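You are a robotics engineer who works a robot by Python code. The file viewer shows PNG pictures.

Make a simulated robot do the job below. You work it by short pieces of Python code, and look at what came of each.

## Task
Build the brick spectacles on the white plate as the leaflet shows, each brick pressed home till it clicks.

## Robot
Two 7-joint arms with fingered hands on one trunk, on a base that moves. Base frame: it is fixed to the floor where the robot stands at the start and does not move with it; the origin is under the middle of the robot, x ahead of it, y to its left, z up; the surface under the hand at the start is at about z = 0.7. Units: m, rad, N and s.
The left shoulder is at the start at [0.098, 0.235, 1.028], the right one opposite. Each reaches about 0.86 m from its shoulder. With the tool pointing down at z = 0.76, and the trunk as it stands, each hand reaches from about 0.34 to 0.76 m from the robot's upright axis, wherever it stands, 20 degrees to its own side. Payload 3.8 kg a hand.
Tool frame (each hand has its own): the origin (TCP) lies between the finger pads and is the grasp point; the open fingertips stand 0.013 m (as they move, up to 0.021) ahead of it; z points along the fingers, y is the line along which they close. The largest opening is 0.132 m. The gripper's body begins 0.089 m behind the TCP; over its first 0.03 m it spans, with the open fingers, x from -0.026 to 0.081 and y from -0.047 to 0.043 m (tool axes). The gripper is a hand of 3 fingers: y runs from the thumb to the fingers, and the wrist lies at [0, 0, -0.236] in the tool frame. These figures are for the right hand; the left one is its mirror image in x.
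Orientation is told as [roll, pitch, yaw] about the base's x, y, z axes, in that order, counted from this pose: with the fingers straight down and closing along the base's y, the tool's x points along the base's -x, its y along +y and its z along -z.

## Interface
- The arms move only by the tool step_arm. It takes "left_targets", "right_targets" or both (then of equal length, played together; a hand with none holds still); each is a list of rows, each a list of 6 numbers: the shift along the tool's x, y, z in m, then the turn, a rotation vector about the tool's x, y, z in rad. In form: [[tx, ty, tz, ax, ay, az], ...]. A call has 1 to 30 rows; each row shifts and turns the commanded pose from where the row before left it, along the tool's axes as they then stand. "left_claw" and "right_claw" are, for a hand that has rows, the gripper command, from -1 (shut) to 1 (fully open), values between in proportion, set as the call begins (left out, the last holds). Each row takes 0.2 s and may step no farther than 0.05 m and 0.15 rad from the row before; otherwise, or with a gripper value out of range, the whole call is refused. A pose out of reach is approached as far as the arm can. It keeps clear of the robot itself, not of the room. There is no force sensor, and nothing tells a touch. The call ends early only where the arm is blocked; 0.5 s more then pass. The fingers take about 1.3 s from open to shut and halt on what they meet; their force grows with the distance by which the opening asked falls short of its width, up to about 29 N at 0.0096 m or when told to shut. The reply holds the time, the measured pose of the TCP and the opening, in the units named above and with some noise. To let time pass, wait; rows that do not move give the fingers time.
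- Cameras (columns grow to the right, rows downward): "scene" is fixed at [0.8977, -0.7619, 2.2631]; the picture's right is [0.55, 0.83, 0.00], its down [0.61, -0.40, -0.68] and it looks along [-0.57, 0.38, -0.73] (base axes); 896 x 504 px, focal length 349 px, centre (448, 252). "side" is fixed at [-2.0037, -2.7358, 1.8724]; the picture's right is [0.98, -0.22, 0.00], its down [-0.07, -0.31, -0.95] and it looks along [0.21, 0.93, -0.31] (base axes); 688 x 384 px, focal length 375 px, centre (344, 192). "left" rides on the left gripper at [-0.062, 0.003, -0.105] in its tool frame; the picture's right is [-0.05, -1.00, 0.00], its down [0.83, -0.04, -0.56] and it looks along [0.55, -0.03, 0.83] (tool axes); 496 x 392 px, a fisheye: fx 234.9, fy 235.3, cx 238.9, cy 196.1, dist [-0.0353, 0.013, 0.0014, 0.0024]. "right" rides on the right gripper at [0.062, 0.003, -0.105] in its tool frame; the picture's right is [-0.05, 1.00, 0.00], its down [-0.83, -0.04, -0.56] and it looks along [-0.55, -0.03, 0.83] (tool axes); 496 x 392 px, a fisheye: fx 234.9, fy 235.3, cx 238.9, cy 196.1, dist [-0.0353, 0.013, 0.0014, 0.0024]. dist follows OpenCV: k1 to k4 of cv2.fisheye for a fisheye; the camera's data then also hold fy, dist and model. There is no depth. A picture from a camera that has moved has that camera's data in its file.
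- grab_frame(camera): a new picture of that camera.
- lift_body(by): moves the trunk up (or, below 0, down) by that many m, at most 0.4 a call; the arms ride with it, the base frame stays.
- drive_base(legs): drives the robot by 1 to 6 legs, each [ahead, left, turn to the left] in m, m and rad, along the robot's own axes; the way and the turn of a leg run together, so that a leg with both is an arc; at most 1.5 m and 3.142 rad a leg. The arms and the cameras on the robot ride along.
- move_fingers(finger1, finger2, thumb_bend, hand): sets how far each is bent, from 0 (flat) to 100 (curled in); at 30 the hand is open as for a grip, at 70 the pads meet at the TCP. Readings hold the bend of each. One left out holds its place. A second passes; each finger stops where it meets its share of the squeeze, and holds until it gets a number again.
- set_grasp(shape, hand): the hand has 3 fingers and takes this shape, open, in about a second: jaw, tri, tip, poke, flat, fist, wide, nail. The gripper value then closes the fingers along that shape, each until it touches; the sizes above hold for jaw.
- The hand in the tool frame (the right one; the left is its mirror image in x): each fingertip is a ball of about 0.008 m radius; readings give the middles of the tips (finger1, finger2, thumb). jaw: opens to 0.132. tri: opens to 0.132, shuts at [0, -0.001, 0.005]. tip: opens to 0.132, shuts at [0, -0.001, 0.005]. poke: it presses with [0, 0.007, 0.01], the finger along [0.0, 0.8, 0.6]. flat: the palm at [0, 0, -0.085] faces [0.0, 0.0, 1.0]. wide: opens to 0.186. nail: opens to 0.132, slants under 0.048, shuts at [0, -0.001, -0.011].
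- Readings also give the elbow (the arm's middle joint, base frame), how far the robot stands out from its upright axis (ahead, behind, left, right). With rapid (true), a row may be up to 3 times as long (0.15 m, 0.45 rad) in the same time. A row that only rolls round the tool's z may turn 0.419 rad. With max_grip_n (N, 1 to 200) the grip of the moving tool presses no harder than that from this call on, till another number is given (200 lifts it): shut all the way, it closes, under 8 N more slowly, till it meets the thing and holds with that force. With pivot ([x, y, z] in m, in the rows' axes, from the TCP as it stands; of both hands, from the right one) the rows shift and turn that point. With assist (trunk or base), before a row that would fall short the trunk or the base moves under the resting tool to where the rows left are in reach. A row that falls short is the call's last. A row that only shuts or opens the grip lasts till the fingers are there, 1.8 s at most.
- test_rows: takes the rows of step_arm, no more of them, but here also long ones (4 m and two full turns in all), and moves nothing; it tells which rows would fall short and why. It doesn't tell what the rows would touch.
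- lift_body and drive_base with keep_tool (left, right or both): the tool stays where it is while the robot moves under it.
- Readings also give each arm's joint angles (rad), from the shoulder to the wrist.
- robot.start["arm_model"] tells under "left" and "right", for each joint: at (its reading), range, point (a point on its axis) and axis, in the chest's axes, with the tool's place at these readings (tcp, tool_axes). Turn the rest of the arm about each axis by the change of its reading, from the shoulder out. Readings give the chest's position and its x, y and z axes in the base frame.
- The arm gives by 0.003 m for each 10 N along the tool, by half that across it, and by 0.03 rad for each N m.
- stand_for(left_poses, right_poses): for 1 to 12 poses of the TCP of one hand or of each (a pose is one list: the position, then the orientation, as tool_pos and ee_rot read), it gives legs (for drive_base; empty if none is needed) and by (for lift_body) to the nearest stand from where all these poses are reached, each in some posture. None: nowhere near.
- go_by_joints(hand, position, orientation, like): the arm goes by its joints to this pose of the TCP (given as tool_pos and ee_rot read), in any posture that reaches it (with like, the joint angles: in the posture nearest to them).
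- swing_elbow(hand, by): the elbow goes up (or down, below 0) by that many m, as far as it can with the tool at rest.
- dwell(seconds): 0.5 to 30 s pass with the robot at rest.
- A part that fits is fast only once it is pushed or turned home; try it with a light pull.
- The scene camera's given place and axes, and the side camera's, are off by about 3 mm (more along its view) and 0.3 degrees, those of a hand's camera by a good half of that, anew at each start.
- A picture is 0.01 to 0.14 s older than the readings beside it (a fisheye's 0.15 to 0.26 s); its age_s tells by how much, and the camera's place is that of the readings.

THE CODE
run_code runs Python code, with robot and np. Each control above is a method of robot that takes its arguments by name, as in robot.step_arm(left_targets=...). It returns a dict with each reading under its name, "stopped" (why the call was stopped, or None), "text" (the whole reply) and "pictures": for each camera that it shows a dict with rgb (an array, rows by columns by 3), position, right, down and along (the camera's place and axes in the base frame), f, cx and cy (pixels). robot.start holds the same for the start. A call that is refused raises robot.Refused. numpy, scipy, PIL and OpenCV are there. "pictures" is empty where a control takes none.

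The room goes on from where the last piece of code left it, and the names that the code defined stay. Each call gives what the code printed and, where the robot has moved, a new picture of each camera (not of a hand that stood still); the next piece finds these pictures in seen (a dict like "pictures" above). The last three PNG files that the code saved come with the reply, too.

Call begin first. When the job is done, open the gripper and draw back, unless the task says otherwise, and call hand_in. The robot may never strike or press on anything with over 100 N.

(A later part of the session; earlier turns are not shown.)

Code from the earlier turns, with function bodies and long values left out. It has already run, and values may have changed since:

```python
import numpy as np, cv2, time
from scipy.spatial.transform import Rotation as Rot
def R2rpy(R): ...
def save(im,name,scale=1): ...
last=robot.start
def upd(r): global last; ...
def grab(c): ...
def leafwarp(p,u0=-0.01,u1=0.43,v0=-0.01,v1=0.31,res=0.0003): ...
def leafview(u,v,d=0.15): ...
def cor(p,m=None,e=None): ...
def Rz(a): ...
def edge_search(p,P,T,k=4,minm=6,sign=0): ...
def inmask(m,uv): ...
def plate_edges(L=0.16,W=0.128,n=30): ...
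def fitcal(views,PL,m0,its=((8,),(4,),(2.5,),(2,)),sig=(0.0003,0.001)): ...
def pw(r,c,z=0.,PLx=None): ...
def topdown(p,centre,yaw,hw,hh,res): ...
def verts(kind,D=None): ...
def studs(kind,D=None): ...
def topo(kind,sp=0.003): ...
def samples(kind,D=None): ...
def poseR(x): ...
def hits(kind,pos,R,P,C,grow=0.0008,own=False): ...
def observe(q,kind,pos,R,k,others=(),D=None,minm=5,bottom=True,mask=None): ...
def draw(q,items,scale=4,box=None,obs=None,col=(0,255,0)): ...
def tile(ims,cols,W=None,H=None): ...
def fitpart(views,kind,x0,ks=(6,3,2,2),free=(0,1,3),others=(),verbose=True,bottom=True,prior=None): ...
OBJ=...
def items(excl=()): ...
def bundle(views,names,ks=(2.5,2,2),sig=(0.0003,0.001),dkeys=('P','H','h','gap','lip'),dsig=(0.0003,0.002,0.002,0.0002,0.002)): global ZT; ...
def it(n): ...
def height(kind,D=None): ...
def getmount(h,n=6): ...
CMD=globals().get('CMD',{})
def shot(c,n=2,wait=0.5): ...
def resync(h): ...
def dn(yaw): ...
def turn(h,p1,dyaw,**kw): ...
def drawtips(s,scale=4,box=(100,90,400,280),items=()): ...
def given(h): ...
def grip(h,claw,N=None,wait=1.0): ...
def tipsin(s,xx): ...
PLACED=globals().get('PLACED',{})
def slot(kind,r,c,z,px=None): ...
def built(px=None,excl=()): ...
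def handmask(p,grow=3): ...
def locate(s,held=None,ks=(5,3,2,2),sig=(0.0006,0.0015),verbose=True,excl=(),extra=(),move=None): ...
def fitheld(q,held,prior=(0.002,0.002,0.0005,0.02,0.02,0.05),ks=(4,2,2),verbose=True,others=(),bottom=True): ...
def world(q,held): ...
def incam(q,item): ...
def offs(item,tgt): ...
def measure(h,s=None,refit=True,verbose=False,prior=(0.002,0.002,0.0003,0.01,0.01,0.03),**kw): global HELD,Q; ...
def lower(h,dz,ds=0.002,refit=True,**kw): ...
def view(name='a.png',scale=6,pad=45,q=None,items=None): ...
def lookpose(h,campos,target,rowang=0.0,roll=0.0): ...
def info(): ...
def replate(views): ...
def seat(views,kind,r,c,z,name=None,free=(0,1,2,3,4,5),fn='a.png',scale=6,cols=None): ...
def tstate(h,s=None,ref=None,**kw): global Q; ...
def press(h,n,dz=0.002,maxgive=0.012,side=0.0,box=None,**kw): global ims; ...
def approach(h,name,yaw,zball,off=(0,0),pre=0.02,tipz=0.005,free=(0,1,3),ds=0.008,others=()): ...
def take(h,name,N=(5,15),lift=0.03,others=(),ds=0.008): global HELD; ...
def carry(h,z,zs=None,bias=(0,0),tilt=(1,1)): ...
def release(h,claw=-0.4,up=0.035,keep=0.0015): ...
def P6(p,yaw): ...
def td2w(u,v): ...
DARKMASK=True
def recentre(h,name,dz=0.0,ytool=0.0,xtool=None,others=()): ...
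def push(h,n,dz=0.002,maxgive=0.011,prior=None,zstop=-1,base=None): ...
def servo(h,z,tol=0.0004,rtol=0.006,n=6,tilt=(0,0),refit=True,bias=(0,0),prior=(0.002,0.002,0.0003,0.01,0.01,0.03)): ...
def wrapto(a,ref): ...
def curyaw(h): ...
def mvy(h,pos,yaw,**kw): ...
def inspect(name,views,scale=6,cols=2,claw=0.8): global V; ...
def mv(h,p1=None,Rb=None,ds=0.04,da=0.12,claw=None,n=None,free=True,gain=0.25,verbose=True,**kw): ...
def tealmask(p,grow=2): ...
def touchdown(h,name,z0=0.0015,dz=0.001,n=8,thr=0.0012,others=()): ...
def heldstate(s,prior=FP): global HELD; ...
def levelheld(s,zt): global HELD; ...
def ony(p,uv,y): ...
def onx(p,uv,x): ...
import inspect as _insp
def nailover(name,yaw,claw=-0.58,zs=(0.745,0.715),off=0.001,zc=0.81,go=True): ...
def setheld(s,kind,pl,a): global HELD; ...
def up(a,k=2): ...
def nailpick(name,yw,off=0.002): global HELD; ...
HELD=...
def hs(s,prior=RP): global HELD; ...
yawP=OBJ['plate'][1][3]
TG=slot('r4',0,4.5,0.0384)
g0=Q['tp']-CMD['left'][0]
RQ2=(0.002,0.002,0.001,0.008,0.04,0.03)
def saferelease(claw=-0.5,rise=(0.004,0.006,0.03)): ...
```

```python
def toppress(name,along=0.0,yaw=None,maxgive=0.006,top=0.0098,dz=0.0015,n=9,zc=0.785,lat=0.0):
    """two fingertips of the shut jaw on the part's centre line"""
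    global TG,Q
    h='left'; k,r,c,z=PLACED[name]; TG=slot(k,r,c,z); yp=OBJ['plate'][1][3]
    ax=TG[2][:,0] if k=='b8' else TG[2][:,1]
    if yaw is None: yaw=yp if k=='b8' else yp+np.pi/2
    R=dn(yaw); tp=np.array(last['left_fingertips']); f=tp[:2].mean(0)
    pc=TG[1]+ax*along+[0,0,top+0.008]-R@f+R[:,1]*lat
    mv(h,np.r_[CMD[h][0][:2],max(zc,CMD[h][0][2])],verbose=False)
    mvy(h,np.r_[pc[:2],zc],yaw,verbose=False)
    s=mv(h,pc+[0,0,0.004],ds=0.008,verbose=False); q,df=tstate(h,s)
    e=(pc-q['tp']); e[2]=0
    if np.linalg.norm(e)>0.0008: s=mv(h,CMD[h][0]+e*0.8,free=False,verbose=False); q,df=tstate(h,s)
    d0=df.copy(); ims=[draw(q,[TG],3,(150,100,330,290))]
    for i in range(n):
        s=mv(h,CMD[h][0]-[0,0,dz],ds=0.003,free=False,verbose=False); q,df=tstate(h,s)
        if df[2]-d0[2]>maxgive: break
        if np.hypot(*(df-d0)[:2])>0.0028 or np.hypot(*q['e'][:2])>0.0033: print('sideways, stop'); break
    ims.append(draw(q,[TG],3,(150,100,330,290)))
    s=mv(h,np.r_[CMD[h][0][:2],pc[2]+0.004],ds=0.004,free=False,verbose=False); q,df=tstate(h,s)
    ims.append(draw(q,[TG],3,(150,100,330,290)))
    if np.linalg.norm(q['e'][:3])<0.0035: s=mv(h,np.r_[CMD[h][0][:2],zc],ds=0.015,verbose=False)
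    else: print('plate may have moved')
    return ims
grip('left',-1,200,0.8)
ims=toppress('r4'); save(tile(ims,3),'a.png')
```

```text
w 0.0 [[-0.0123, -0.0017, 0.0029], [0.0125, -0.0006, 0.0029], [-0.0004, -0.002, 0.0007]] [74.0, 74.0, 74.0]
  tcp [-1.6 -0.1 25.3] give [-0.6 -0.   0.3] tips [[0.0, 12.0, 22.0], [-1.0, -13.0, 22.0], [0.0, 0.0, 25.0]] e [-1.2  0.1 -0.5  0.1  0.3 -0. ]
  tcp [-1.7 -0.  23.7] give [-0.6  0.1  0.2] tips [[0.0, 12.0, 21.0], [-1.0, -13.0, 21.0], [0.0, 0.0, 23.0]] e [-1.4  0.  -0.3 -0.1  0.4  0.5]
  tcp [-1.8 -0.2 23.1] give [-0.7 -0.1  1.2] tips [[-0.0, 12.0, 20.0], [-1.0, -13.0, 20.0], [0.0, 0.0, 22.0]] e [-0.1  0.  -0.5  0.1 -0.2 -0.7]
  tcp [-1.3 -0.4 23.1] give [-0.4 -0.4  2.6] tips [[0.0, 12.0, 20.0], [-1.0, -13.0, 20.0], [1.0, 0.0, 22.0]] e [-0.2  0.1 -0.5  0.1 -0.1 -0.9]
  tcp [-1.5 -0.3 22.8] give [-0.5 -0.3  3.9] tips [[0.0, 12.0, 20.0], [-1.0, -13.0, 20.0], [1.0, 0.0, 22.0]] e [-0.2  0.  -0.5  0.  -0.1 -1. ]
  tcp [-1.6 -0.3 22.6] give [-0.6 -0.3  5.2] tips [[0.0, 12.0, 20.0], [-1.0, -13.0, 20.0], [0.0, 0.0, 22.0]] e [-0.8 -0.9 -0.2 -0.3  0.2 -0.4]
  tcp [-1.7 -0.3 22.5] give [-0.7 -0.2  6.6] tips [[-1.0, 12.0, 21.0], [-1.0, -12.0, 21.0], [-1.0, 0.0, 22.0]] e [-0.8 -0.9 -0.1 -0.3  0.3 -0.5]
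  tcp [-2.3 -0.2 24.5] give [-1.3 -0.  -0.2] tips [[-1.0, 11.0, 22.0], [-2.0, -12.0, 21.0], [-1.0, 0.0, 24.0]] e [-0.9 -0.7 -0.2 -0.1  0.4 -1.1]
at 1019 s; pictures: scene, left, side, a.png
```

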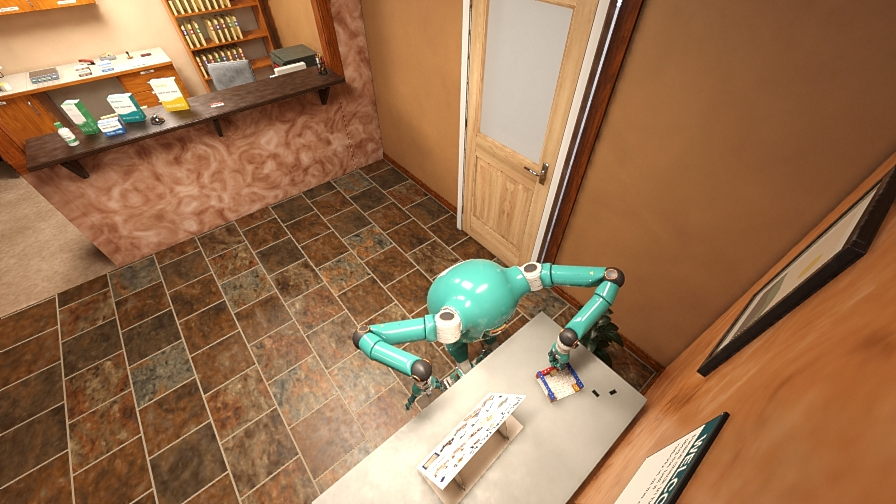

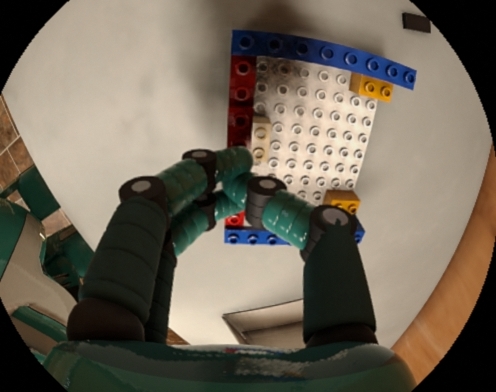

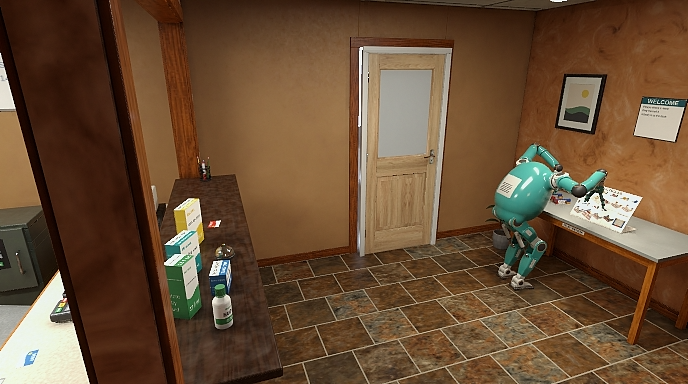

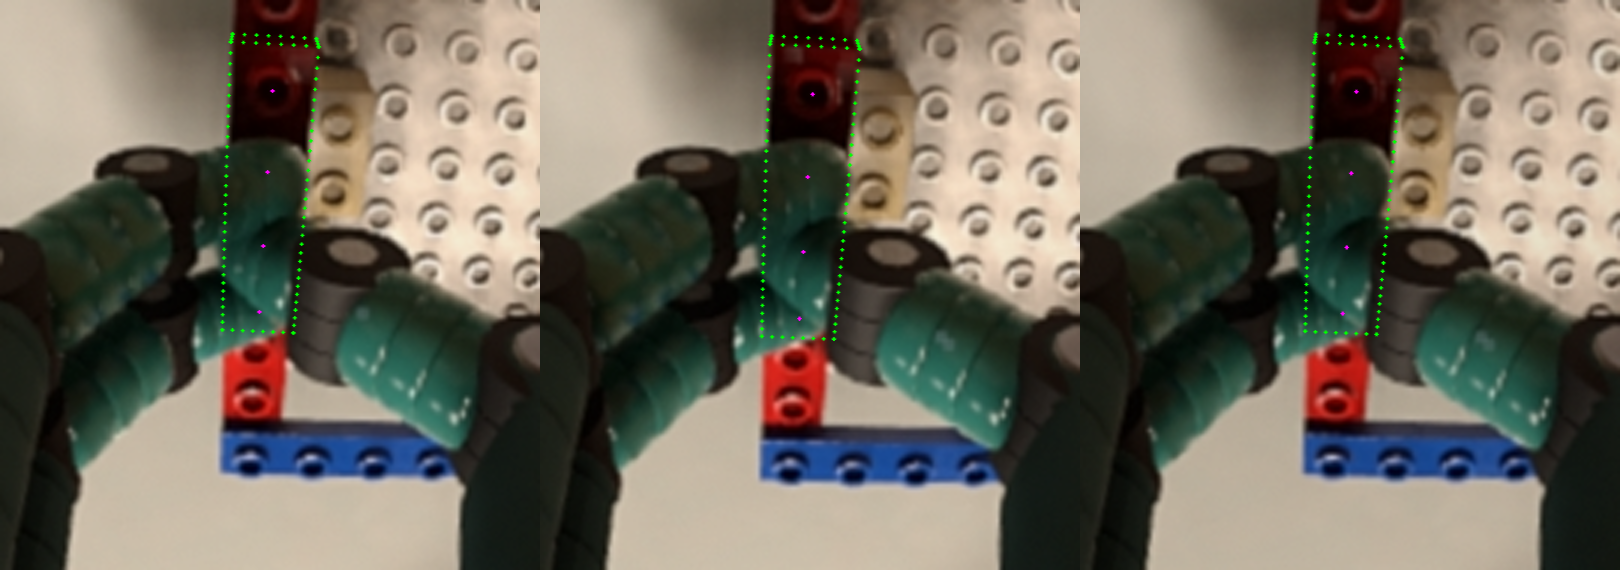

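```python
ims=[]
for nm,al in (('b8a',-0.046),('b8a',0.046),('b8b',0.046),('b8b',-0.046)):
    print(nm,al); ims+=toppress(nm,al,top=0.0118,maxgive=0.0052)[1:2]
save(tile(ims,4),'a.png')
```

```text
b8a -0.046
  tcp [-46.7   0.5  26.4] give [-0.7  0.1 -0.3] tips [[-35.0, -0.0, 23.0], [-59.0, 0.0, 23.0], [-46.0, -0.0, 26.0]] e [ 0.1  0.1  0.3  0.2  0.4 -1.2]
  tcp [-45.6   0.   26.7] give [-0.4 -0.6 -0. ] tips [[-34.0, -1.0, 24.0], [-57.0, -0.0, 24.0], [-45.0, -1.0, 26.0]] e [ 0.5 -0.7 -0.6  0.2  0.4 -0.1]
  tcp [-45.7   0.1  25.4] give [-0.5 -0.5  0.2] tips [[-34.0, -1.0, 22.0], [-58.0, -0.0, 22.0], [-45.0, -1.0, 25.0]] e [ 0.  -0.  -0.   0.2  0.6 -0.1]
  tcp [-45.3   1.   24.7] give [0.1 0.3 1. ] tips [[-34.0, 0.0, 22.0], [-57.0, 1.0, 22.0], [-45.0, 0.0, 24.0]] e [-0.6 -0.7 -0.7  0.4  0.7  0.4]
  tcp [-45.4   1.1  23.5] give [0.1 0.5 1.3] tips [[-34.0, 0.0, 20.0], [-57.0, 1.0, 20.0], [-45.0, 0.0, 23.0]] e [-0.4  0.5 -1.2  1.2  0.3 -1.8]
  tcp [-45.3   1.1  23. ] give [0.1 0.4 2.3] tips [[-34.0, 0.0, 20.0], [-57.0, 1.0, 20.0], [-45.0, 0.0, 23.0]] e [-0.4  0.5 -1.3  1.2  0.2 -1.6]
  tcp [-45.2   0.8  23.1] give [0.1 0.1 3.9] tips [[-34.0, -0.0, 20.0], [-57.0, 0.0, 20.0], [-45.0, -0.0, 23.0]] e [ 1.4  0.3 -0.7  0.1  0.3 -1.8]
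  tcp [-45.2   0.8  22.9] give [0.2 0.1 5.3] tips [[-33.0, 0.0, 22.0], [-57.0, -0.0, 20.0], [-45.0, -0.0, 23.0]] e [ 1.3  0.2 -0.7  0.2  0.2 -1.9]
  tcp [-45.8   0.9  27.6] give [-0.4  0.4  0.7] tips [[-34.0, -0.0, 25.0], [-58.0, 0.0, 25.0], [-45.0, 0.0, 27.0]] e [-0.6  0.9  0.2 -0.1  1.1 -0.5]
b8a 0.046
  tcp [44.5  0.2 26.6] give [-1.4 -0.2 -0. ] tips [[56.0, -1.0, 24.0], [33.0, -0.0, 24.0], [45.0, -1.0, 26.0]] e [-0.9 -0.6 -0.3  1.   0.4 -1.6]
  tcp [46.4  0.8 26.8] give [-0.7 -0.4  0.1] tips [[58.0, -0.0, 24.0], [35.0, 0.0, 24.0], [47.0, -0.0, 27.0]] e [-1.5 -0.8  0.1  0.6  0.5 -1.6]
  tcp [46.3  0.8 24.8] give [-0.8 -0.3 -0.4] tips [[58.0, -0.0, 22.0], [34.0, 0.0, 22.0], [47.0, 0.0, 25.0]] e [-1.  -0.1 -0.2  1.2  0.6 -0.4]
  tcp [46.4  0.8 23.9] give [-0.7 -0.4  0.2] tips [[58.0, -0.0, 21.0], [34.0, 0.0, 21.0], [47.0, -0.0, 24.0]] e [-0.8 -0.2 -0.9  1.4 -0.2  0.7]
  tcp [46.3  0.7 23.1] give [-0.8 -0.4  1. ] tips [[58.0, -0.0, 20.0], [34.0, 0.0, 20.0], [47.0, -0.0, 23.0]] e [-0.6 -0.5 -1.2  1.5 -0.4  0.3]
  tcp [46.4  1.  22.9] give [-0.6 -0.2  2.3] tips [[58.0, -0.0, 20.0], [34.0, 0.0, 20.0], [47.0, 0.0, 23.0]] e [-0.5 -0.7 -1.3  1.4 -0.4 -0.4]
  tcp [46.4  0.9 22.9] give [-0.6 -0.2  3.7] tips [[59.0, 1.0, 21.0], [35.0, -0.0, 20.0], [47.0, 0.0, 23.0]] e [-0.5 -0.7 -1.3  1.5 -0.3 -0.4]
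  tcp [46.5  1.  22.5] give [-0.6 -0.2  4.9] tips [[59.0, 1.0, 21.0], [35.0, -0.0, 20.0], [47.0, 0.0, 22.0]] e [-0.8  0.1 -0.5  1.   0.1 -1.6]
  tcp [46.5  1.  22.5] give [-0.6 -0.2  6.3] tips [[59.0, 1.0, 20.0], [35.0, -0.0, 20.0], [47.0, 0.0, 22.0]] e [-0.8  0.2 -0.5  1.   0.  -1.6]
  tcp [46.1  1.2 27.2] give [-0.9  0.1  0.6] tips [[58.0, 1.0, 25.0], [34.0, 0.0, 24.0], [47.0, 0.0, 27.0]] e [-0.4 -0.6  0.1  0.9  0.6  0.6]
b8b 0.046
  tcp [45.8  2.2 27.1] give [-0.2  1.   0.4] tips [[58.0, 2.0, 24.0], [33.0, 1.0, 24.0], [46.0, 1.0, 27.0]] e [ 0.   0.3  0.4 -0.6  1.   1.1]
  tcp [46.4  0.9 27.3] give [-0.   0.7  0.5] tips [[59.0, 0.0, 25.0], [34.0, -0.0, 24.0], [47.0, 0.0, 27.0]] e [-0.1  0.9  0.1 -0.3  0.7 -0.4]
  tcp [46.4  0.9 25.5] give [-0.   0.6  0.3] tips [[59.0, 0.0, 23.0], [34.0, -0.0, 22.0], [47.0, 0.0, 25.0]] e [-1.  -0.3  1.1  0.2  1.5 -0.9]
  tcp [46.5  0.9 24.8] give [0.  0.7 1. ] tips [[59.0, 0.0, 22.0], [34.0, -0.0, 22.0], [47.0, 0.0, 25.0]] e [-1.5  0.7  0.4 -0.3  1.3 -0.2]
  tcp [46.5  0.9 22.9] give [-0.   0.6  0.6] tips [[59.0, 0.0, 20.0], [34.0, -0.0, 20.0], [47.0, 0.0, 23.0]] e [-0.5  0.3  0.2 -0.6  1.  -1.6]
  tcp [46.5  0.9 22.8] give [0.  0.6 2. ] tips [[59.0, 0.0, 20.0], [34.0, -0.0, 20.0], [47.0, 0.0, 23.0]] e [-0.4  0.3  0.2 -0.7  1.1 -1.4]
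  tcp [46.5  1.  22.7] give [0.1 0.7 3.4] tips [[58.0, 0.0, 21.0], [34.0, -0.0, 19.0], [47.0, 0.0, 22.0]] e [-0.4  0.3  0.2 -0.6  1.  -1.3]
  tcp [46.5  1.1 22.6] give [0.1 0.8 4.8] tips [[58.0, 0.0, 21.0], [33.0, 0.0, 21.0], [47.0, 0.0, 22.0]] e [-0.4  0.4  0.3 -0.6  1.  -1. ]
  tcp [46.5  1.1 22.8] give [0.  0.8 6.5] tips [[58.0, 0.0, 21.0], [33.0, 0.0, 21.0], [47.0, 0.0, 23.0]] e [ 0.1  0.7 -0.8 -1.2  0.4  0.8]
  tcp [46.3  1.1 27.4] give [-0.1  0.9  0.6] tips [[58.0, 0.0, 24.0], [35.0, 0.0, 25.0], [47.0, 0.0, 27.0]] e [-0.5 -0.1  0.4 -0.7  1.2 -0.5]
b8b -0.046
  tcp [-47.5   1.7  27.1] give [-0.8  0.8  0.5] tips [[-36.0, 1.0, 24.0], [-59.0, 1.0, 25.0], [-47.0, 1.0, 27.0]] e [ 0.8  0.4  0.8  0.3 -0.2  2.6]
  tcp [-45.7   0.9  27. ] give [-0.2  0.5  0.4] tips [[-34.0, -0.0, 24.0], [-57.0, -0.0, 24.0], [-45.0, 0.0, 27.0]] e [-0.2  0.5  0.7 -0.1  0.   3.1]
  tcp [-45.7   1.   25. ] give [-0.2  0.5 -0.1] tips [[-34.0, 0.0, 22.0], [-57.0, -0.0, 22.0], [-45.0, 0.0, 25.0]] e [-0.2  1.3  0.3 -0.2  0.   2.7]
  tcp [-45.    0.7  23.7] give [0.4 0.1 0.1] tips [[-33.0, -0.0, 20.0], [-57.0, -0.0, 21.0], [-45.0, -0.0, 23.0]] e [-0.5  0.9  0.1 -0.3  0.2  3.7]
  tcp [-45.2   0.2  23.2] give [ 0.1 -0.3  1.1] tips [[-34.0, -1.0, 20.0], [-57.0, -1.0, 21.0], [-45.0, -1.0, 23.0]] e [-0.5  0.4 -0.7 -0.7  0.4  4.1]
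  tcp [-45.2   0.5  23. ] give [ 0.2 -0.   2.3] tips [[-33.0, -2.0, 21.0], [-56.0, -0.0, 21.0], [-45.0, -0.0, 23.0]] e [-0.4  0.5 -0.6 -0.7  0.5  3.8]
  tcp [-45.2   0.4  22.9] give [ 0.1 -0.1  3.8] tips [[-33.0, -2.0, 21.0], [-56.0, -1.0, 21.0], [-45.0, -0.0, 23.0]] e [-0.5  0.5 -0.6 -0.8  0.4  3.7]
  tcp [-45.1   0.5  22.8] give [ 0.2 -0.   5.2] tips [[-33.0, -2.0, 21.0], [-58.0, -2.0, 21.0], [-45.0, -0.0, 23.0]] e [-0.6  0.5 -0.7 -0.8  0.3  3.7]
  tcp [-45.3   0.6  22.3] give [0.  0.1 6.2] tips [[-33.0, -2.0, 20.0], [-58.0, -2.0, 20.0], [-45.0, -0.0, 22.0]] e [ 0.5  0.8 -0.5 -1.   0.   2.1]
  tcp [-45.1   0.4  26.6] give [ 0.2 -0.1 -0.1] tips [[-33.0, -0.0, 24.0], [-57.0, -1.0, 25.0], [-45.0, -0.0, 27.0]] e [-1.6  1.2  0.6  0.1  0.4  2.8]
at 1075 s; pictures: scene, left, side
```

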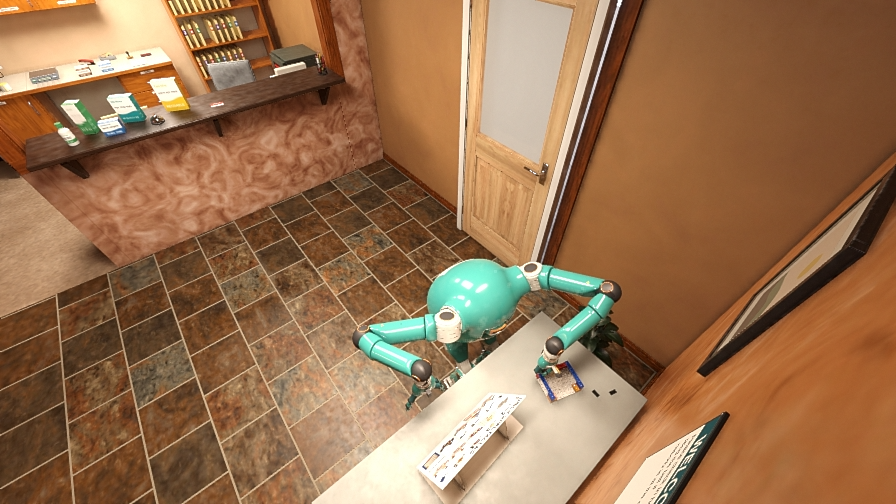

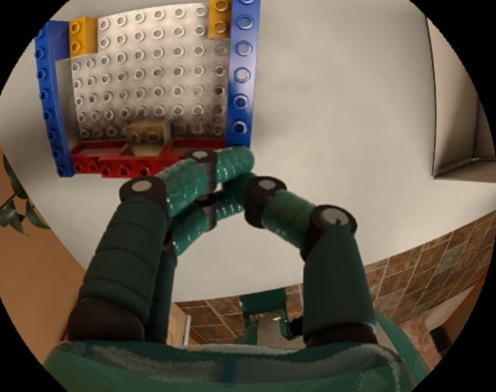

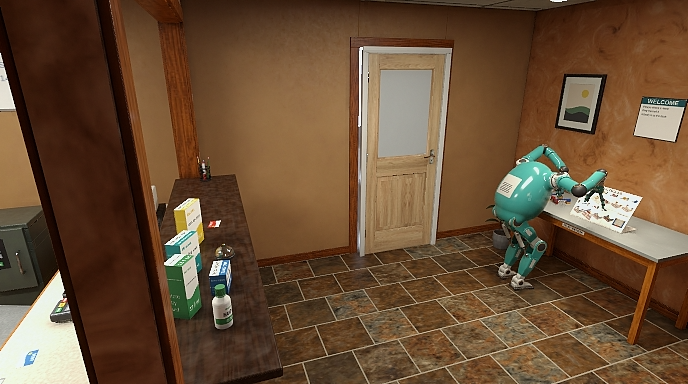

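```python
print(DARKMASK); DARKMASK=False
s,yw=nailover('k2',OBJ['k2'][1][3]+np.pi/2,zc=0.80)
print(yw,last['left_joint angles'])
```

```text
True
w 0.029 [[-0.012, 0.0219, -0.0114], [0.0122, 0.0222, -0.0108], [-0.0002, -0.0231, -0.0119]] [67.0, 67.0, 51.0]
tile [ 0.8078  0.1772  0.699  -0.1986] n [34] med px 0.24
0.745 fit [ 0.8078  0.1772  0.699  -0.1986] shift mm [  0.4  -0.7   0.  -12.3]
tile [ 0.8079  0.1784  0.699  -0.187 ] n [37] med px 0.17
0.715 fit [ 0.8079  0.1784  0.699  -0.187 ] shift mm [ 0.1  1.1  0.  11.6]
1.3838141916991278 [2.157, 1.115, -2.016, 1.285, -1.159, 1.075, 0.279]
at 1087 s; pictures: scene, left, side, a.png
```

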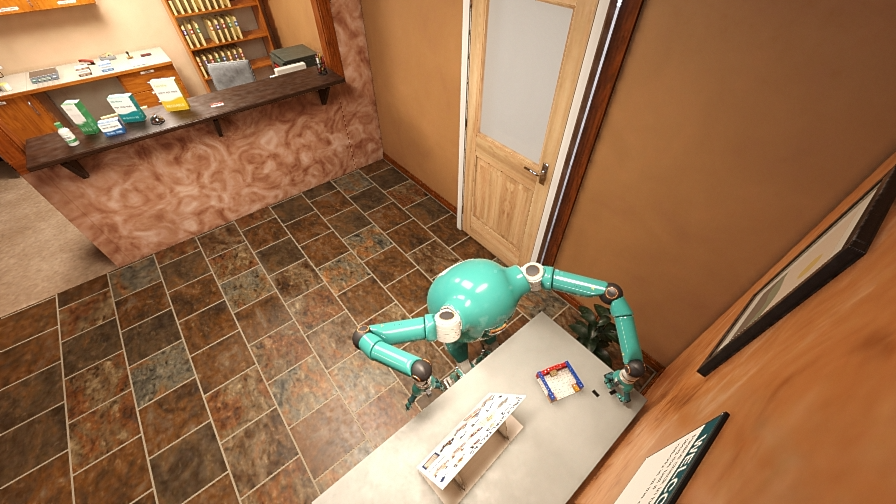

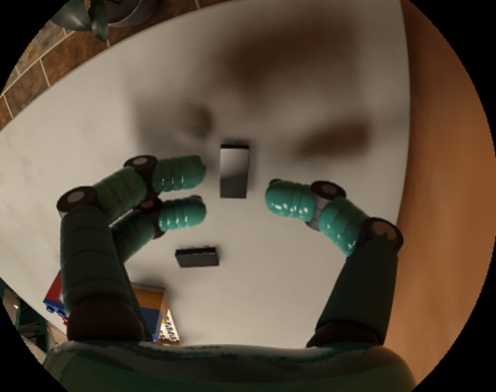

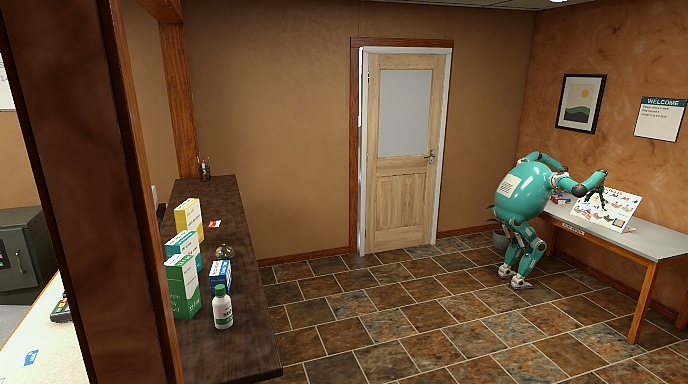

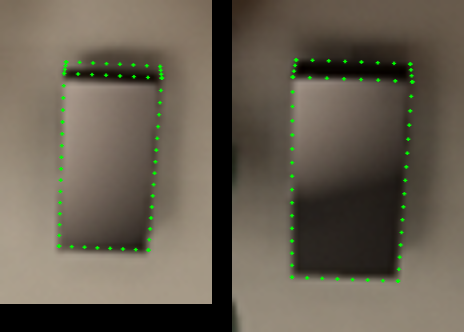

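```python
s=nailpick('k2',yw,off=0.0015)
q=cor(s); H0=HELD; ims=[up(s['rgb'],6)[130*6:240*6,190*6:295*6]]
for roll in (0.0,0.2):
    it_=world(q,H0); HELD=incam(q,(it_[0],it_[1],it_[2]@Rot.from_rotvec([0,roll,0]).as_matrix()))
    for i in range(2): HELD=fitheld(q,HELD,prior=(0.003,0.003,0.002,0.02,0.3,0.05),ks=(4,3,2,2))
    it_=world(q,HELD); print(roll,(s['tR'].T@(it_[1]-s['tp'])*1000).round(1),'up axis in tool',(s['tR'].T@it_[2][:,2]).round(3))
    ims.append(draw(q,[it_],8))
save(tile(ims,3),'a.png')
```

```text
left at [0.8074 0.1779 0.7048] yaw 1.386 err mm [ 1.  -0.8 -0.2] mrad [1. 0. 2.] w 0.029
tile [ 0.8085  0.1766  0.699  -0.1871] n [39] med px 0.2
[[-23.2  13.   17.2]
 [-23.5 -11.2  16.6]
 [ 21.8   1.3  17.7]]
tcp over table 1.6 give 0.1 tips z [-11.4 -10.8 -11.9] y [ 21.9  22.2 -23.1]
tcp over table 0.4 give -0.1 tips z [-11.4 -10.8 -11.9] y [ 21.9  22.2 -23.1]
tcp over table 0.5 give 1.0 tips z [-11.4 -10.8 -11.9] y [ 21.9  22.2 -23.1]
tile [ 0.8075  0.1769  0.699  -0.1922] n [24] med px 0.19
[[-23.5  13.   11. ]
 [-23.6 -11.2  10.4]
 [ 21.6   1.6  11.5]]
part in tool [ 0.00124626 -0.00145869 -0.00039263] -1.5790093701958416
w 0.0089 [[-0.0123, 0.0114, -0.012], [0.0114, 0.0112, -0.0099], [-0.0001, -0.016, -0.0129]] [73.0, 73.0, 56.0]
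left at [0.8063 0.1775 0.714 ] yaw 1.386 err mm [-0.3 -1.   0.6] mrad [-0.  1.  2.] w 0.0084
 held change [-0.2 -0.5  0.   0.5  0.   7.9] n 17 cost/n 0.05
in tool [ 0.8 -2.4  2.5] rot [  -0.    0. 1571.] w 0.0084 [[-12.3, 11.4, -12.0], [11.4, 11.2, -9.9], [0.5, -16.5, -10.4]]
 held change [ 0.  -0.   0.   0.5  0.   1.8] n 17 cost/n 0.046
in tool [ 0.8 -2.4  2.5] rot [-1.000e+00 -0.000e+00  1.569e+03] w 0.0084 [[-12.3, 11.4, -12.0], [11.4, 11.2, -9.9], [0.5, -16.5, -10.4]]
 held change [ -0.1   0.   -0.1   3.3  60.6 -13.9] n 16 cost/n 0.026
 held change [ 0.  -0.  -0.1  2.1  0.3  1.6] n 12 cost/n 0.024
0.0 [ 0.7 -2.   2.3] up axis in tool [ 0.007 -0.061 -0.998]
 held change [  -0.9   -0.    -0.     2.2 -146.9   -2.7] n 12 cost/n 0.04
 held change [-0.  -0.  -0.1  1.9 -6.7 -0. ] n 12 cost/n 0.025
0.2 [ 0.8 -2.2  2.4] up axis in tool [ 0.005 -0.046 -0.999]
at 1095 s; pictures: scene, left, side, a.png
```

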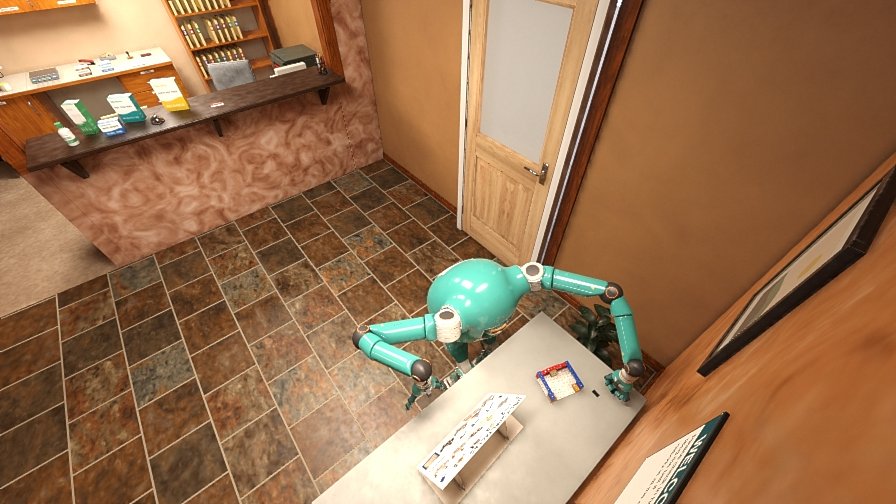

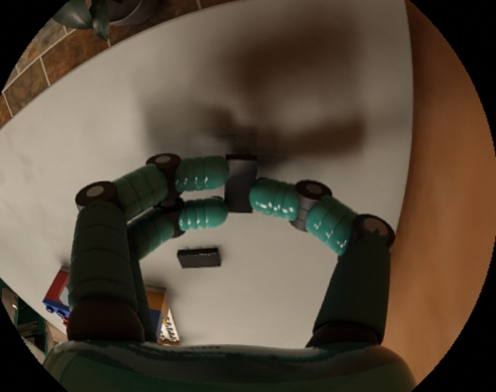

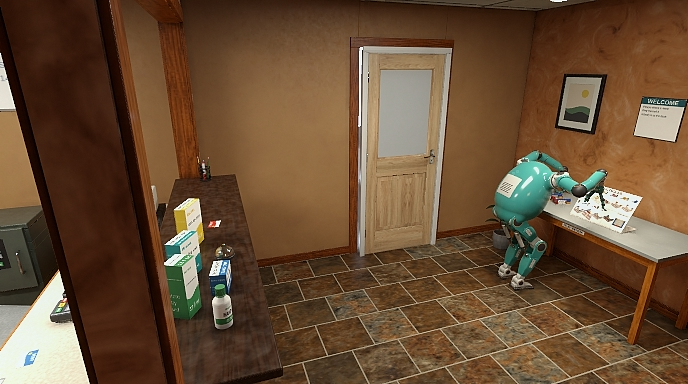

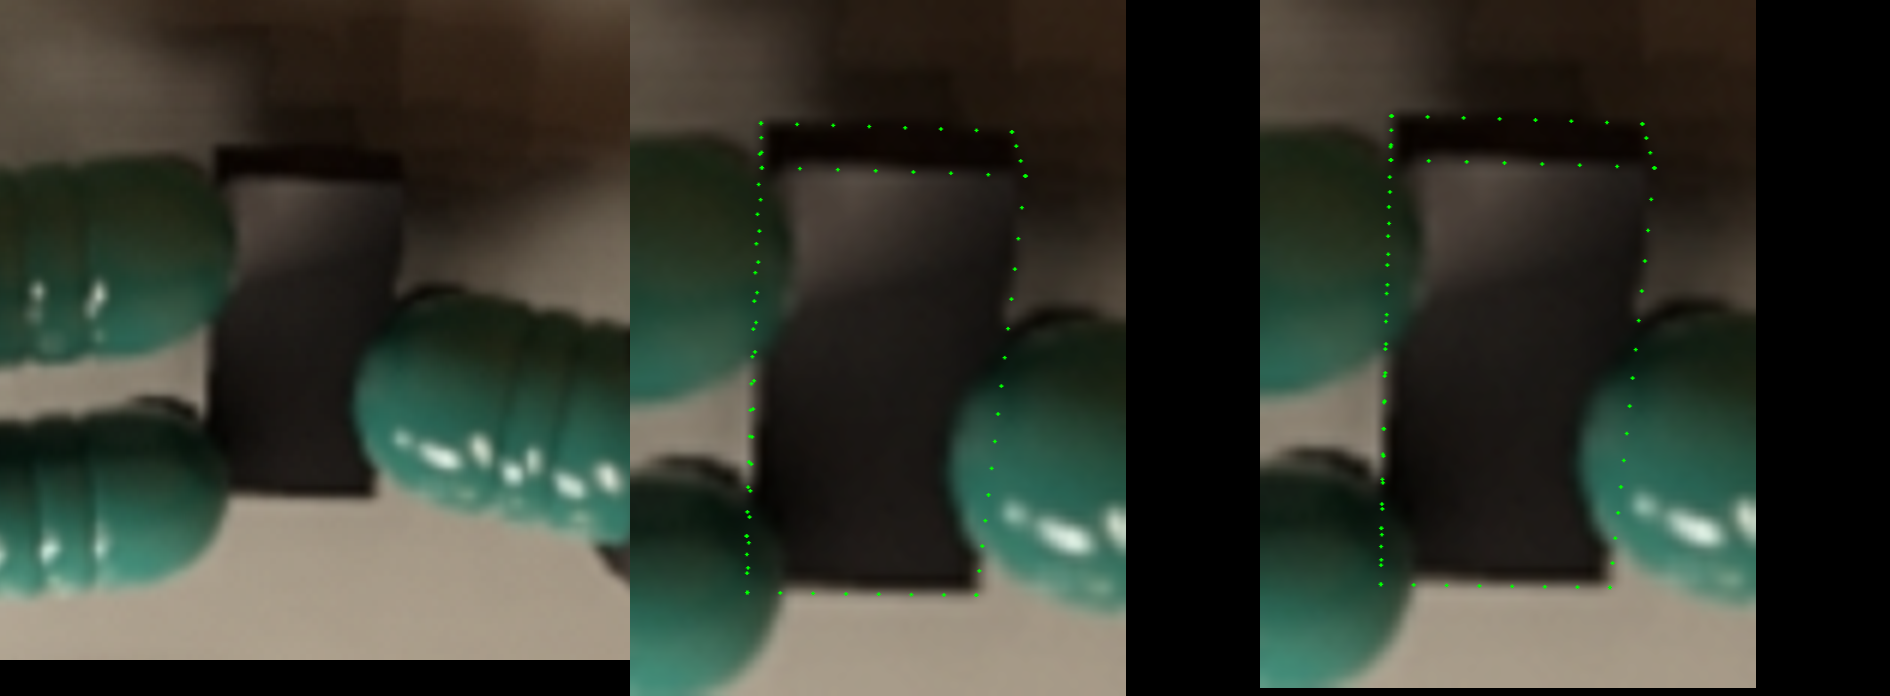

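```python
TP=(0.002,0.002,0.001,0.01,0.05,0.03)
yawP=OBJ['plate'][1][3]; TG=slot('tile',0,7.5,0.0384); print(TG[1])
s=mv('left',[0.79,0.17,0.725],ds=0.008,free=False,verbose=False); hs(s,TP)
upd(robot.dwell(seconds=2)); s=shot('left'); hs(s,TP)
s=mv('left',[0.74,0.16,0.778],ds=0.012,verbose=False); q=hs(s,TP); ims=[draw(q,[world(q,HELD)],8)]
s=mv('left',np.r_[TG[1][:2]-TG[2][:2,0]*0.03,0.778],dn(yawP+np.pi/2),ds=0.02); q=hs(s,TP); q=hs(s,TP)
ims.append(draw(q,[world(q,HELD)],8))
save(tile(ims,2),'a.png')
```

```text
[ 0.57735858 -0.03007751  0.74398784]
 held change [ 0.  -0.  -0.2  1.2 -4.8 -1.9] n 19 cost/n 0.037
in tool [ 0.3 -2.1  2.6] up [ 0.006 -0.042 -0.999] w 0.0084
 held change [ -0.3   0.1  -0.1   1.6 -15.6  -4.8] n 24 cost/n 0.054
in tool [ 0.4 -1.9  2.5] up [ 0.008 -0.026 -1.   ] w 0.0084
 held change [ -0.    0.    0.    0.5 -18.6   1.5] n 23 cost/n 0.043
in tool [ 0.4 -1.9  2.2] up [ 0.009 -0.007 -1.   ] w 0.0083
left at [ 0.5486 -0.0235  0.7767] yaw 1.342 err mm [ 0.5 -0.3 -1.3] mrad [-1. -5.  2.] w 0.0079
 held change [ 0.6 -0.1 -0.   1.  19.6 -1.2] n 24 cost/n 0.029
in tool [ 0.3 -2.6  2.9] up [ 0.01  -0.026 -1.   ] w 0.0079
 held change [ 0.   0.  -0.   0.7  7.9  0.1] n 19 cost/n 0.019
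in tool [ 0.3 -2.6  2.8] up [ 0.011 -0.034 -0.999] w 0.0079
at 1105 s; pictures: scene, left, side, a.png
```

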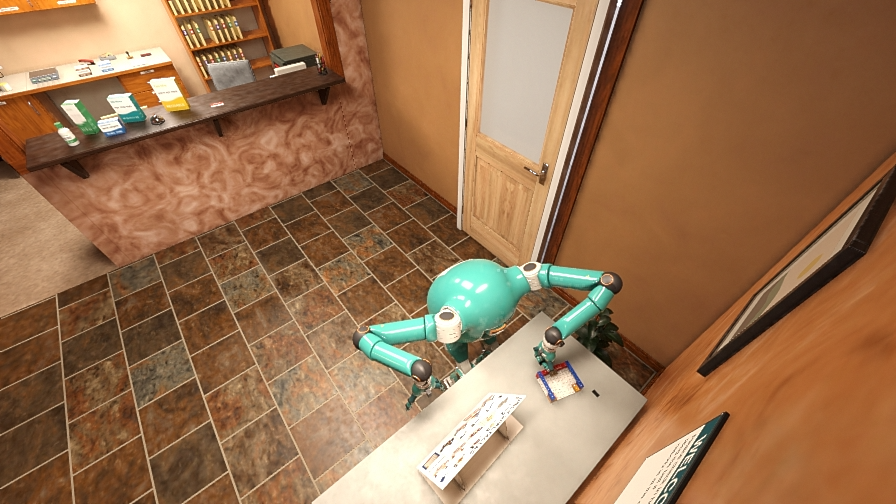

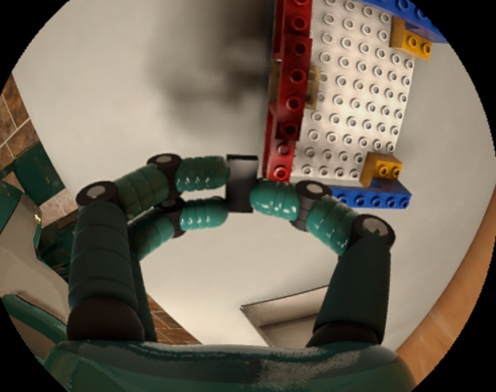

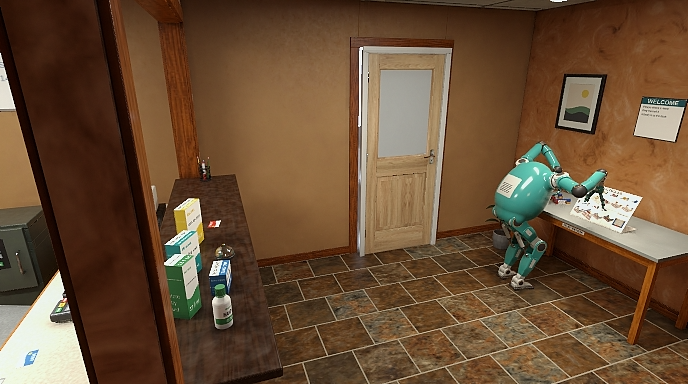

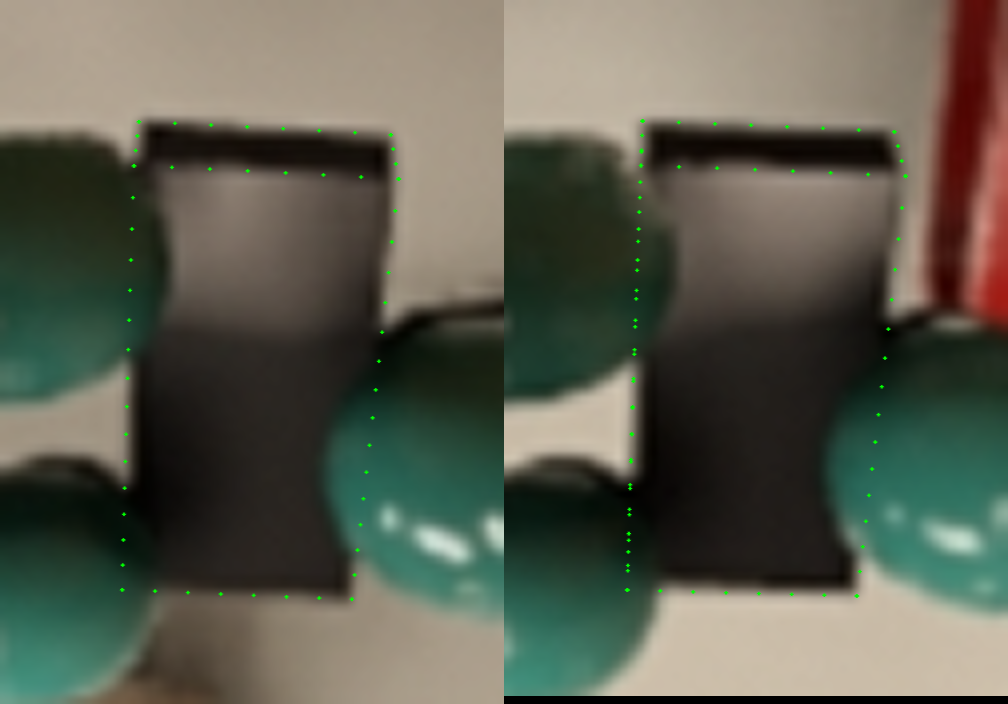

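```python
TZ=(0.002,0.002,0.00005,0.002,0.01,0.03)
levelheld(s,0.0018)
for i in range(2): q=hs(s,TZ)
p1,R1=carry('left',0.02,zs=yawP+np.pi/2,tilt=(0,0)); print(p1,R2rpy(R1))
s=mv('left',p1,R1,ds=0.008,da=0.05)
d,rv=measure('left',s,prior=TZ)
d,rv=servo('left',0.013,tol=0.0004,prior=TZ,rtol=0.012)
d,rv=servo('left',0.0092,tol=0.0003,prior=TZ,rtol=0.012)
view(scale=8,pad=30)
```

```text
held change [ 0.1 -0.4  0.   0.2  1.1  2.5] n 24 cost/n 0.07
in tool [-0.1 -2.7  2. ] up [ 0.    -0.001 -1.   ] w 0.0079
 held change [ 0.  -0.   0.   0.2  1.1  0.4] n 24 cost/n 0.068
in tool [-0.1 -2.7  2. ] up [ 0.    -0.002 -1.   ] w 0.0079
[ 0.57474382 -0.02953176  0.76598726] [0.         0.         1.34469702]
left at [ 0.5744 -0.0305  0.7667] yaw 1.343 err mm [-0.4 -1.   0.7] mrad [-2. -4. -2.] w 0.0079
  off mm [-1.03 -0.5  20.62] mrad [-1. -1.  4.] | tool-cmd [-1.   0.1  0. ] e [-0.7  0.8 -0.6  0.6  0.5 -0.3] w 0.0079
  off mm [-1.07 -0.46 20.82] mrad [-1. -0.  3.] | tool-cmd [-1.   0.1  0.2] e [-0.7  0.9 -0.5  0.4  0.5 -0.5] w 0.008
  off mm [-0.96  0.42 12.47] mrad [1. 1. 1.] | tool-cmd [-1.4  0.8 -0.3] e [-1.1  0.   0.7 -0.3 -0.3  0.1] w 0.0081
  off mm [-0.96  0.4  12.54] mrad [1. 1. 1.] | tool-cmd [-1.8  1.1 -0.5] e [-1.   0.   0.8 -0.4 -0.3 -0.3] w 0.0081
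  off mm [3.000e-02 1.000e-02 1.273e+01] mrad [1. 1. 5.] | tool-cmd [-1.3  0.8 -0.6] e [-0.5  0.8 -0.   0.1  0.2 -1.5] w 0.0081
  off mm [-3.000e-02  1.000e-02  1.268e+01] mrad [ 1.  1. 10.] | tool-cmd [-1.3  0.9 -0.6] e [-0.5  0.8 -0.1  0.1  0.3 -1.7] w 0.0081
  off mm [-0.05 -0.1  10.08] mrad [ 1.  0. -5.] | tool-cmd [-1.4  0.8  0.3] e [-0.9  0.8  0.4 -0.1  0.2  0.8] w 0.0081
at 1112 s; pictures: scene, left, side, a.png
```

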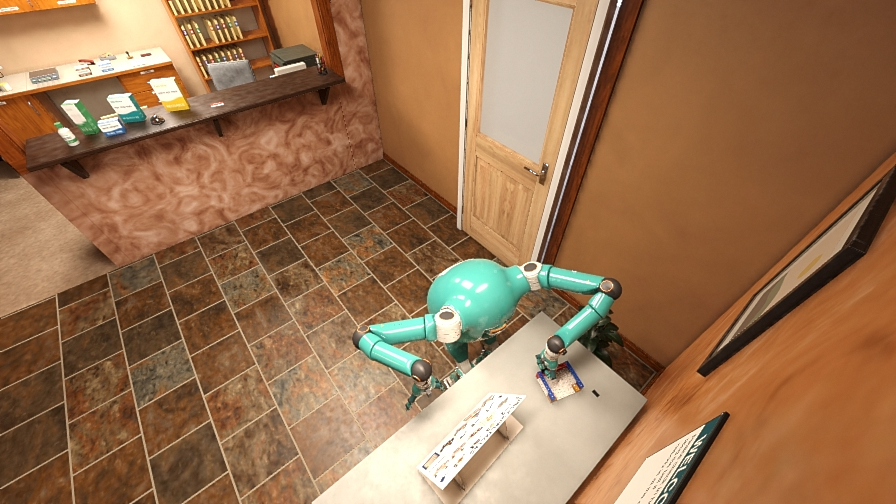

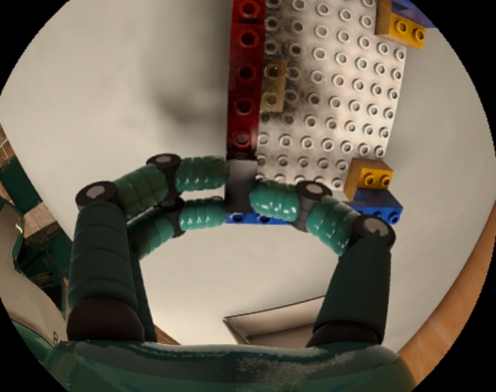

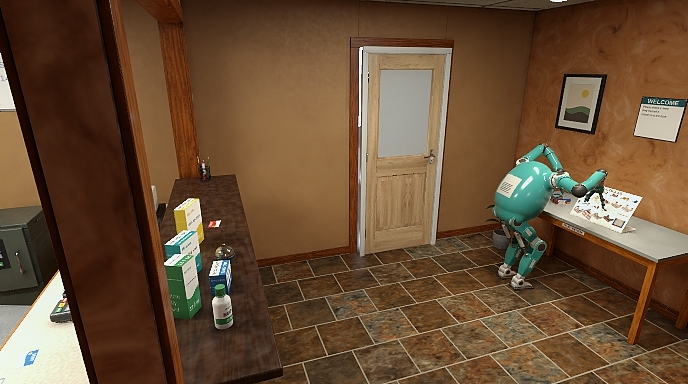

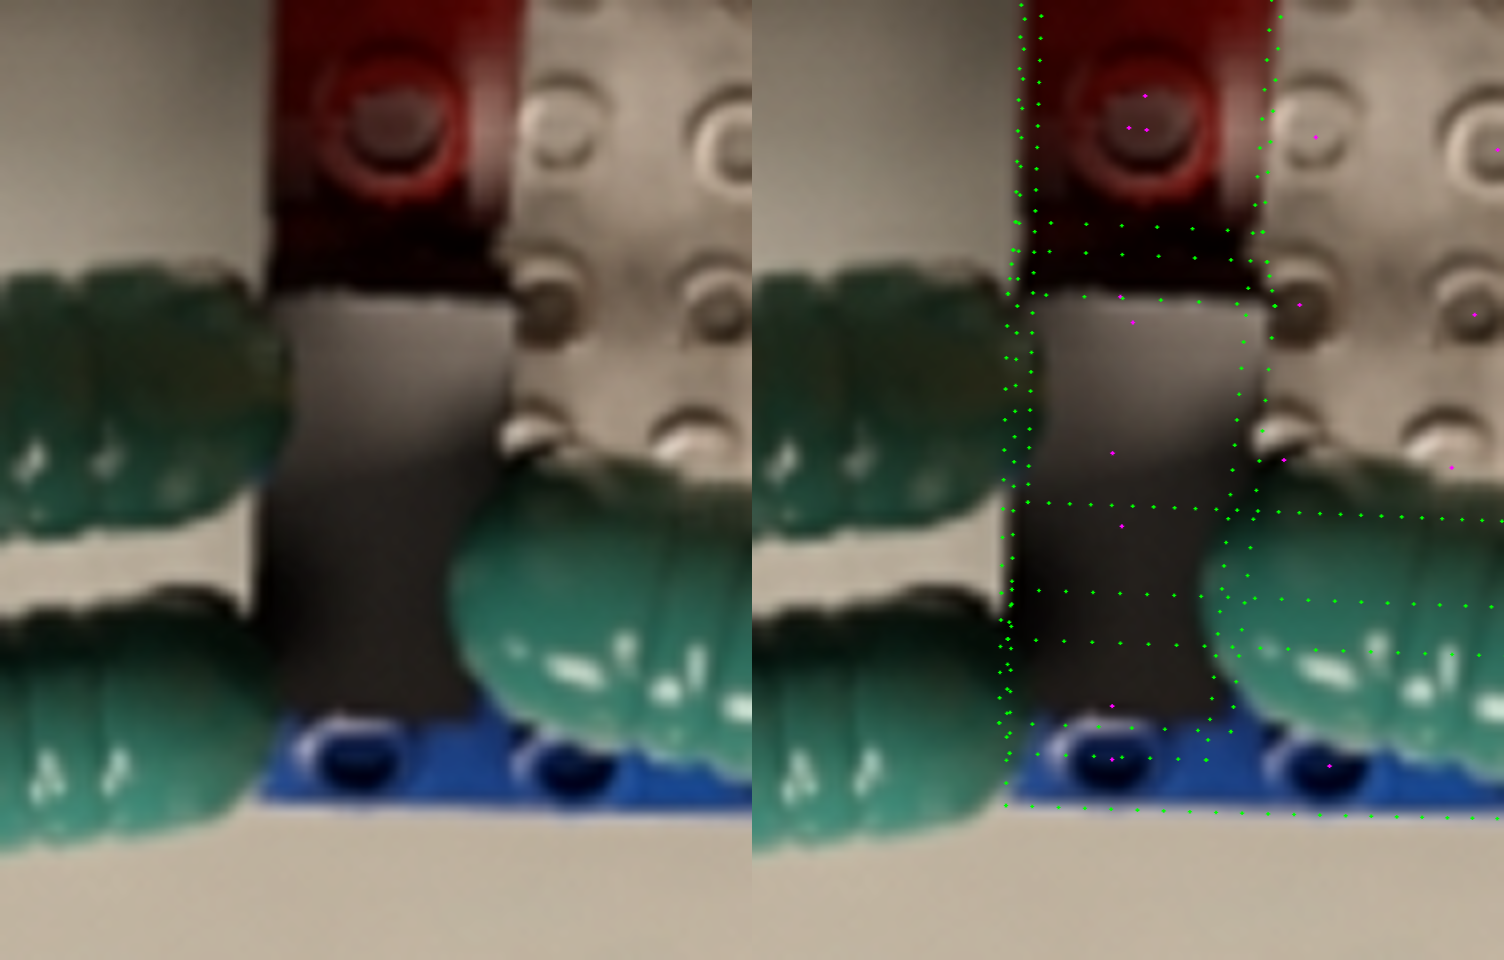

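```python
g0=np.array([-0.0013,0.0008,-0.0001])
TQ=(0.002,0.002,0.0003,0.02,0.02,0.03)
for i in range(12):
    d,rv=lower('left',0.001,prior=TZ if i<2 else TQ); g=Q['tp']-CMD['left'][0]
    if g[2]-g0[2]>0.0016: break
    if np.abs(d[:2]).max()>0.0007 and d[2]>0.0065: print('off'); break
view(scale=8,pad=30)
```

```text
off mm [ 0.46 -0.3   9.01] mrad [ 1.  1. -2.] | tool-cmd [-0.9  0.4  0.2] e [-1.1  0.1  0.3 -0.2  0.3  0.8] w 0.0081
  off mm [ 0.44 -0.25  8.05] mrad [ 1.  2. -3.] | tool-cmd [-0.9  0.5  0.2] e [-1.3  0.8  0.8 -0.4 -0.2 -0.4] w 0.0081
  off mm [ 0.37 -0.23  6.94] mrad [ 6.  3. -2.] | tool-cmd [-1.   0.5  0.2] e [-0.7  1.1  0.5 -0.1 -0.   0. ] w 0.0081
  off mm [ 0.34 -0.17  5.72] mrad [8. 3. 0.] | tool-cmd [-1.   0.5 -0. ] e [-1.1  0.4 -0.   0.5  0.7  0.7] w 0.0081
  off mm [ 0.41 -0.09  4.73] mrad [23.  8. -1.] | tool-cmd [-1.   0.4  0. ] e [-1.5  0.3  0.2 -0.   0.5  1.1] w 0.0081
  off mm [ 0.38 -0.05  4.78] mrad [29. 11. -4.] | tool-cmd [-1.   0.5  1.1] e [-1.5  0.3  0.2  0.   0.6  1. ] w 0.0081
  off mm [ 0.39 -0.17  4.04] mrad [ 32.  10. -10.] | tool-cmd [-1.1  0.4  1.3] e [-0.8 -0.5 -0.8  0.1  1.2 -1.6] w 0.0082
  off mm [ 0.04 -0.21  3.11] mrad [30. 13. -3.] | tool-cmd [-1.7  0.7  1.3] e [-1.5  0.8  0.4 -0.   0.1 -2.2] w 0.0085
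  off mm [-0.01 -0.39  2.75] mrad [27. 15. -4.] | tool-cmd [-1.7  0.7  1.9] e [-1.6  0.9  0.3 -0.1  0.1 -2.4] w 0.0086
at 1120 s; pictures: scene, left, side, a.png
```

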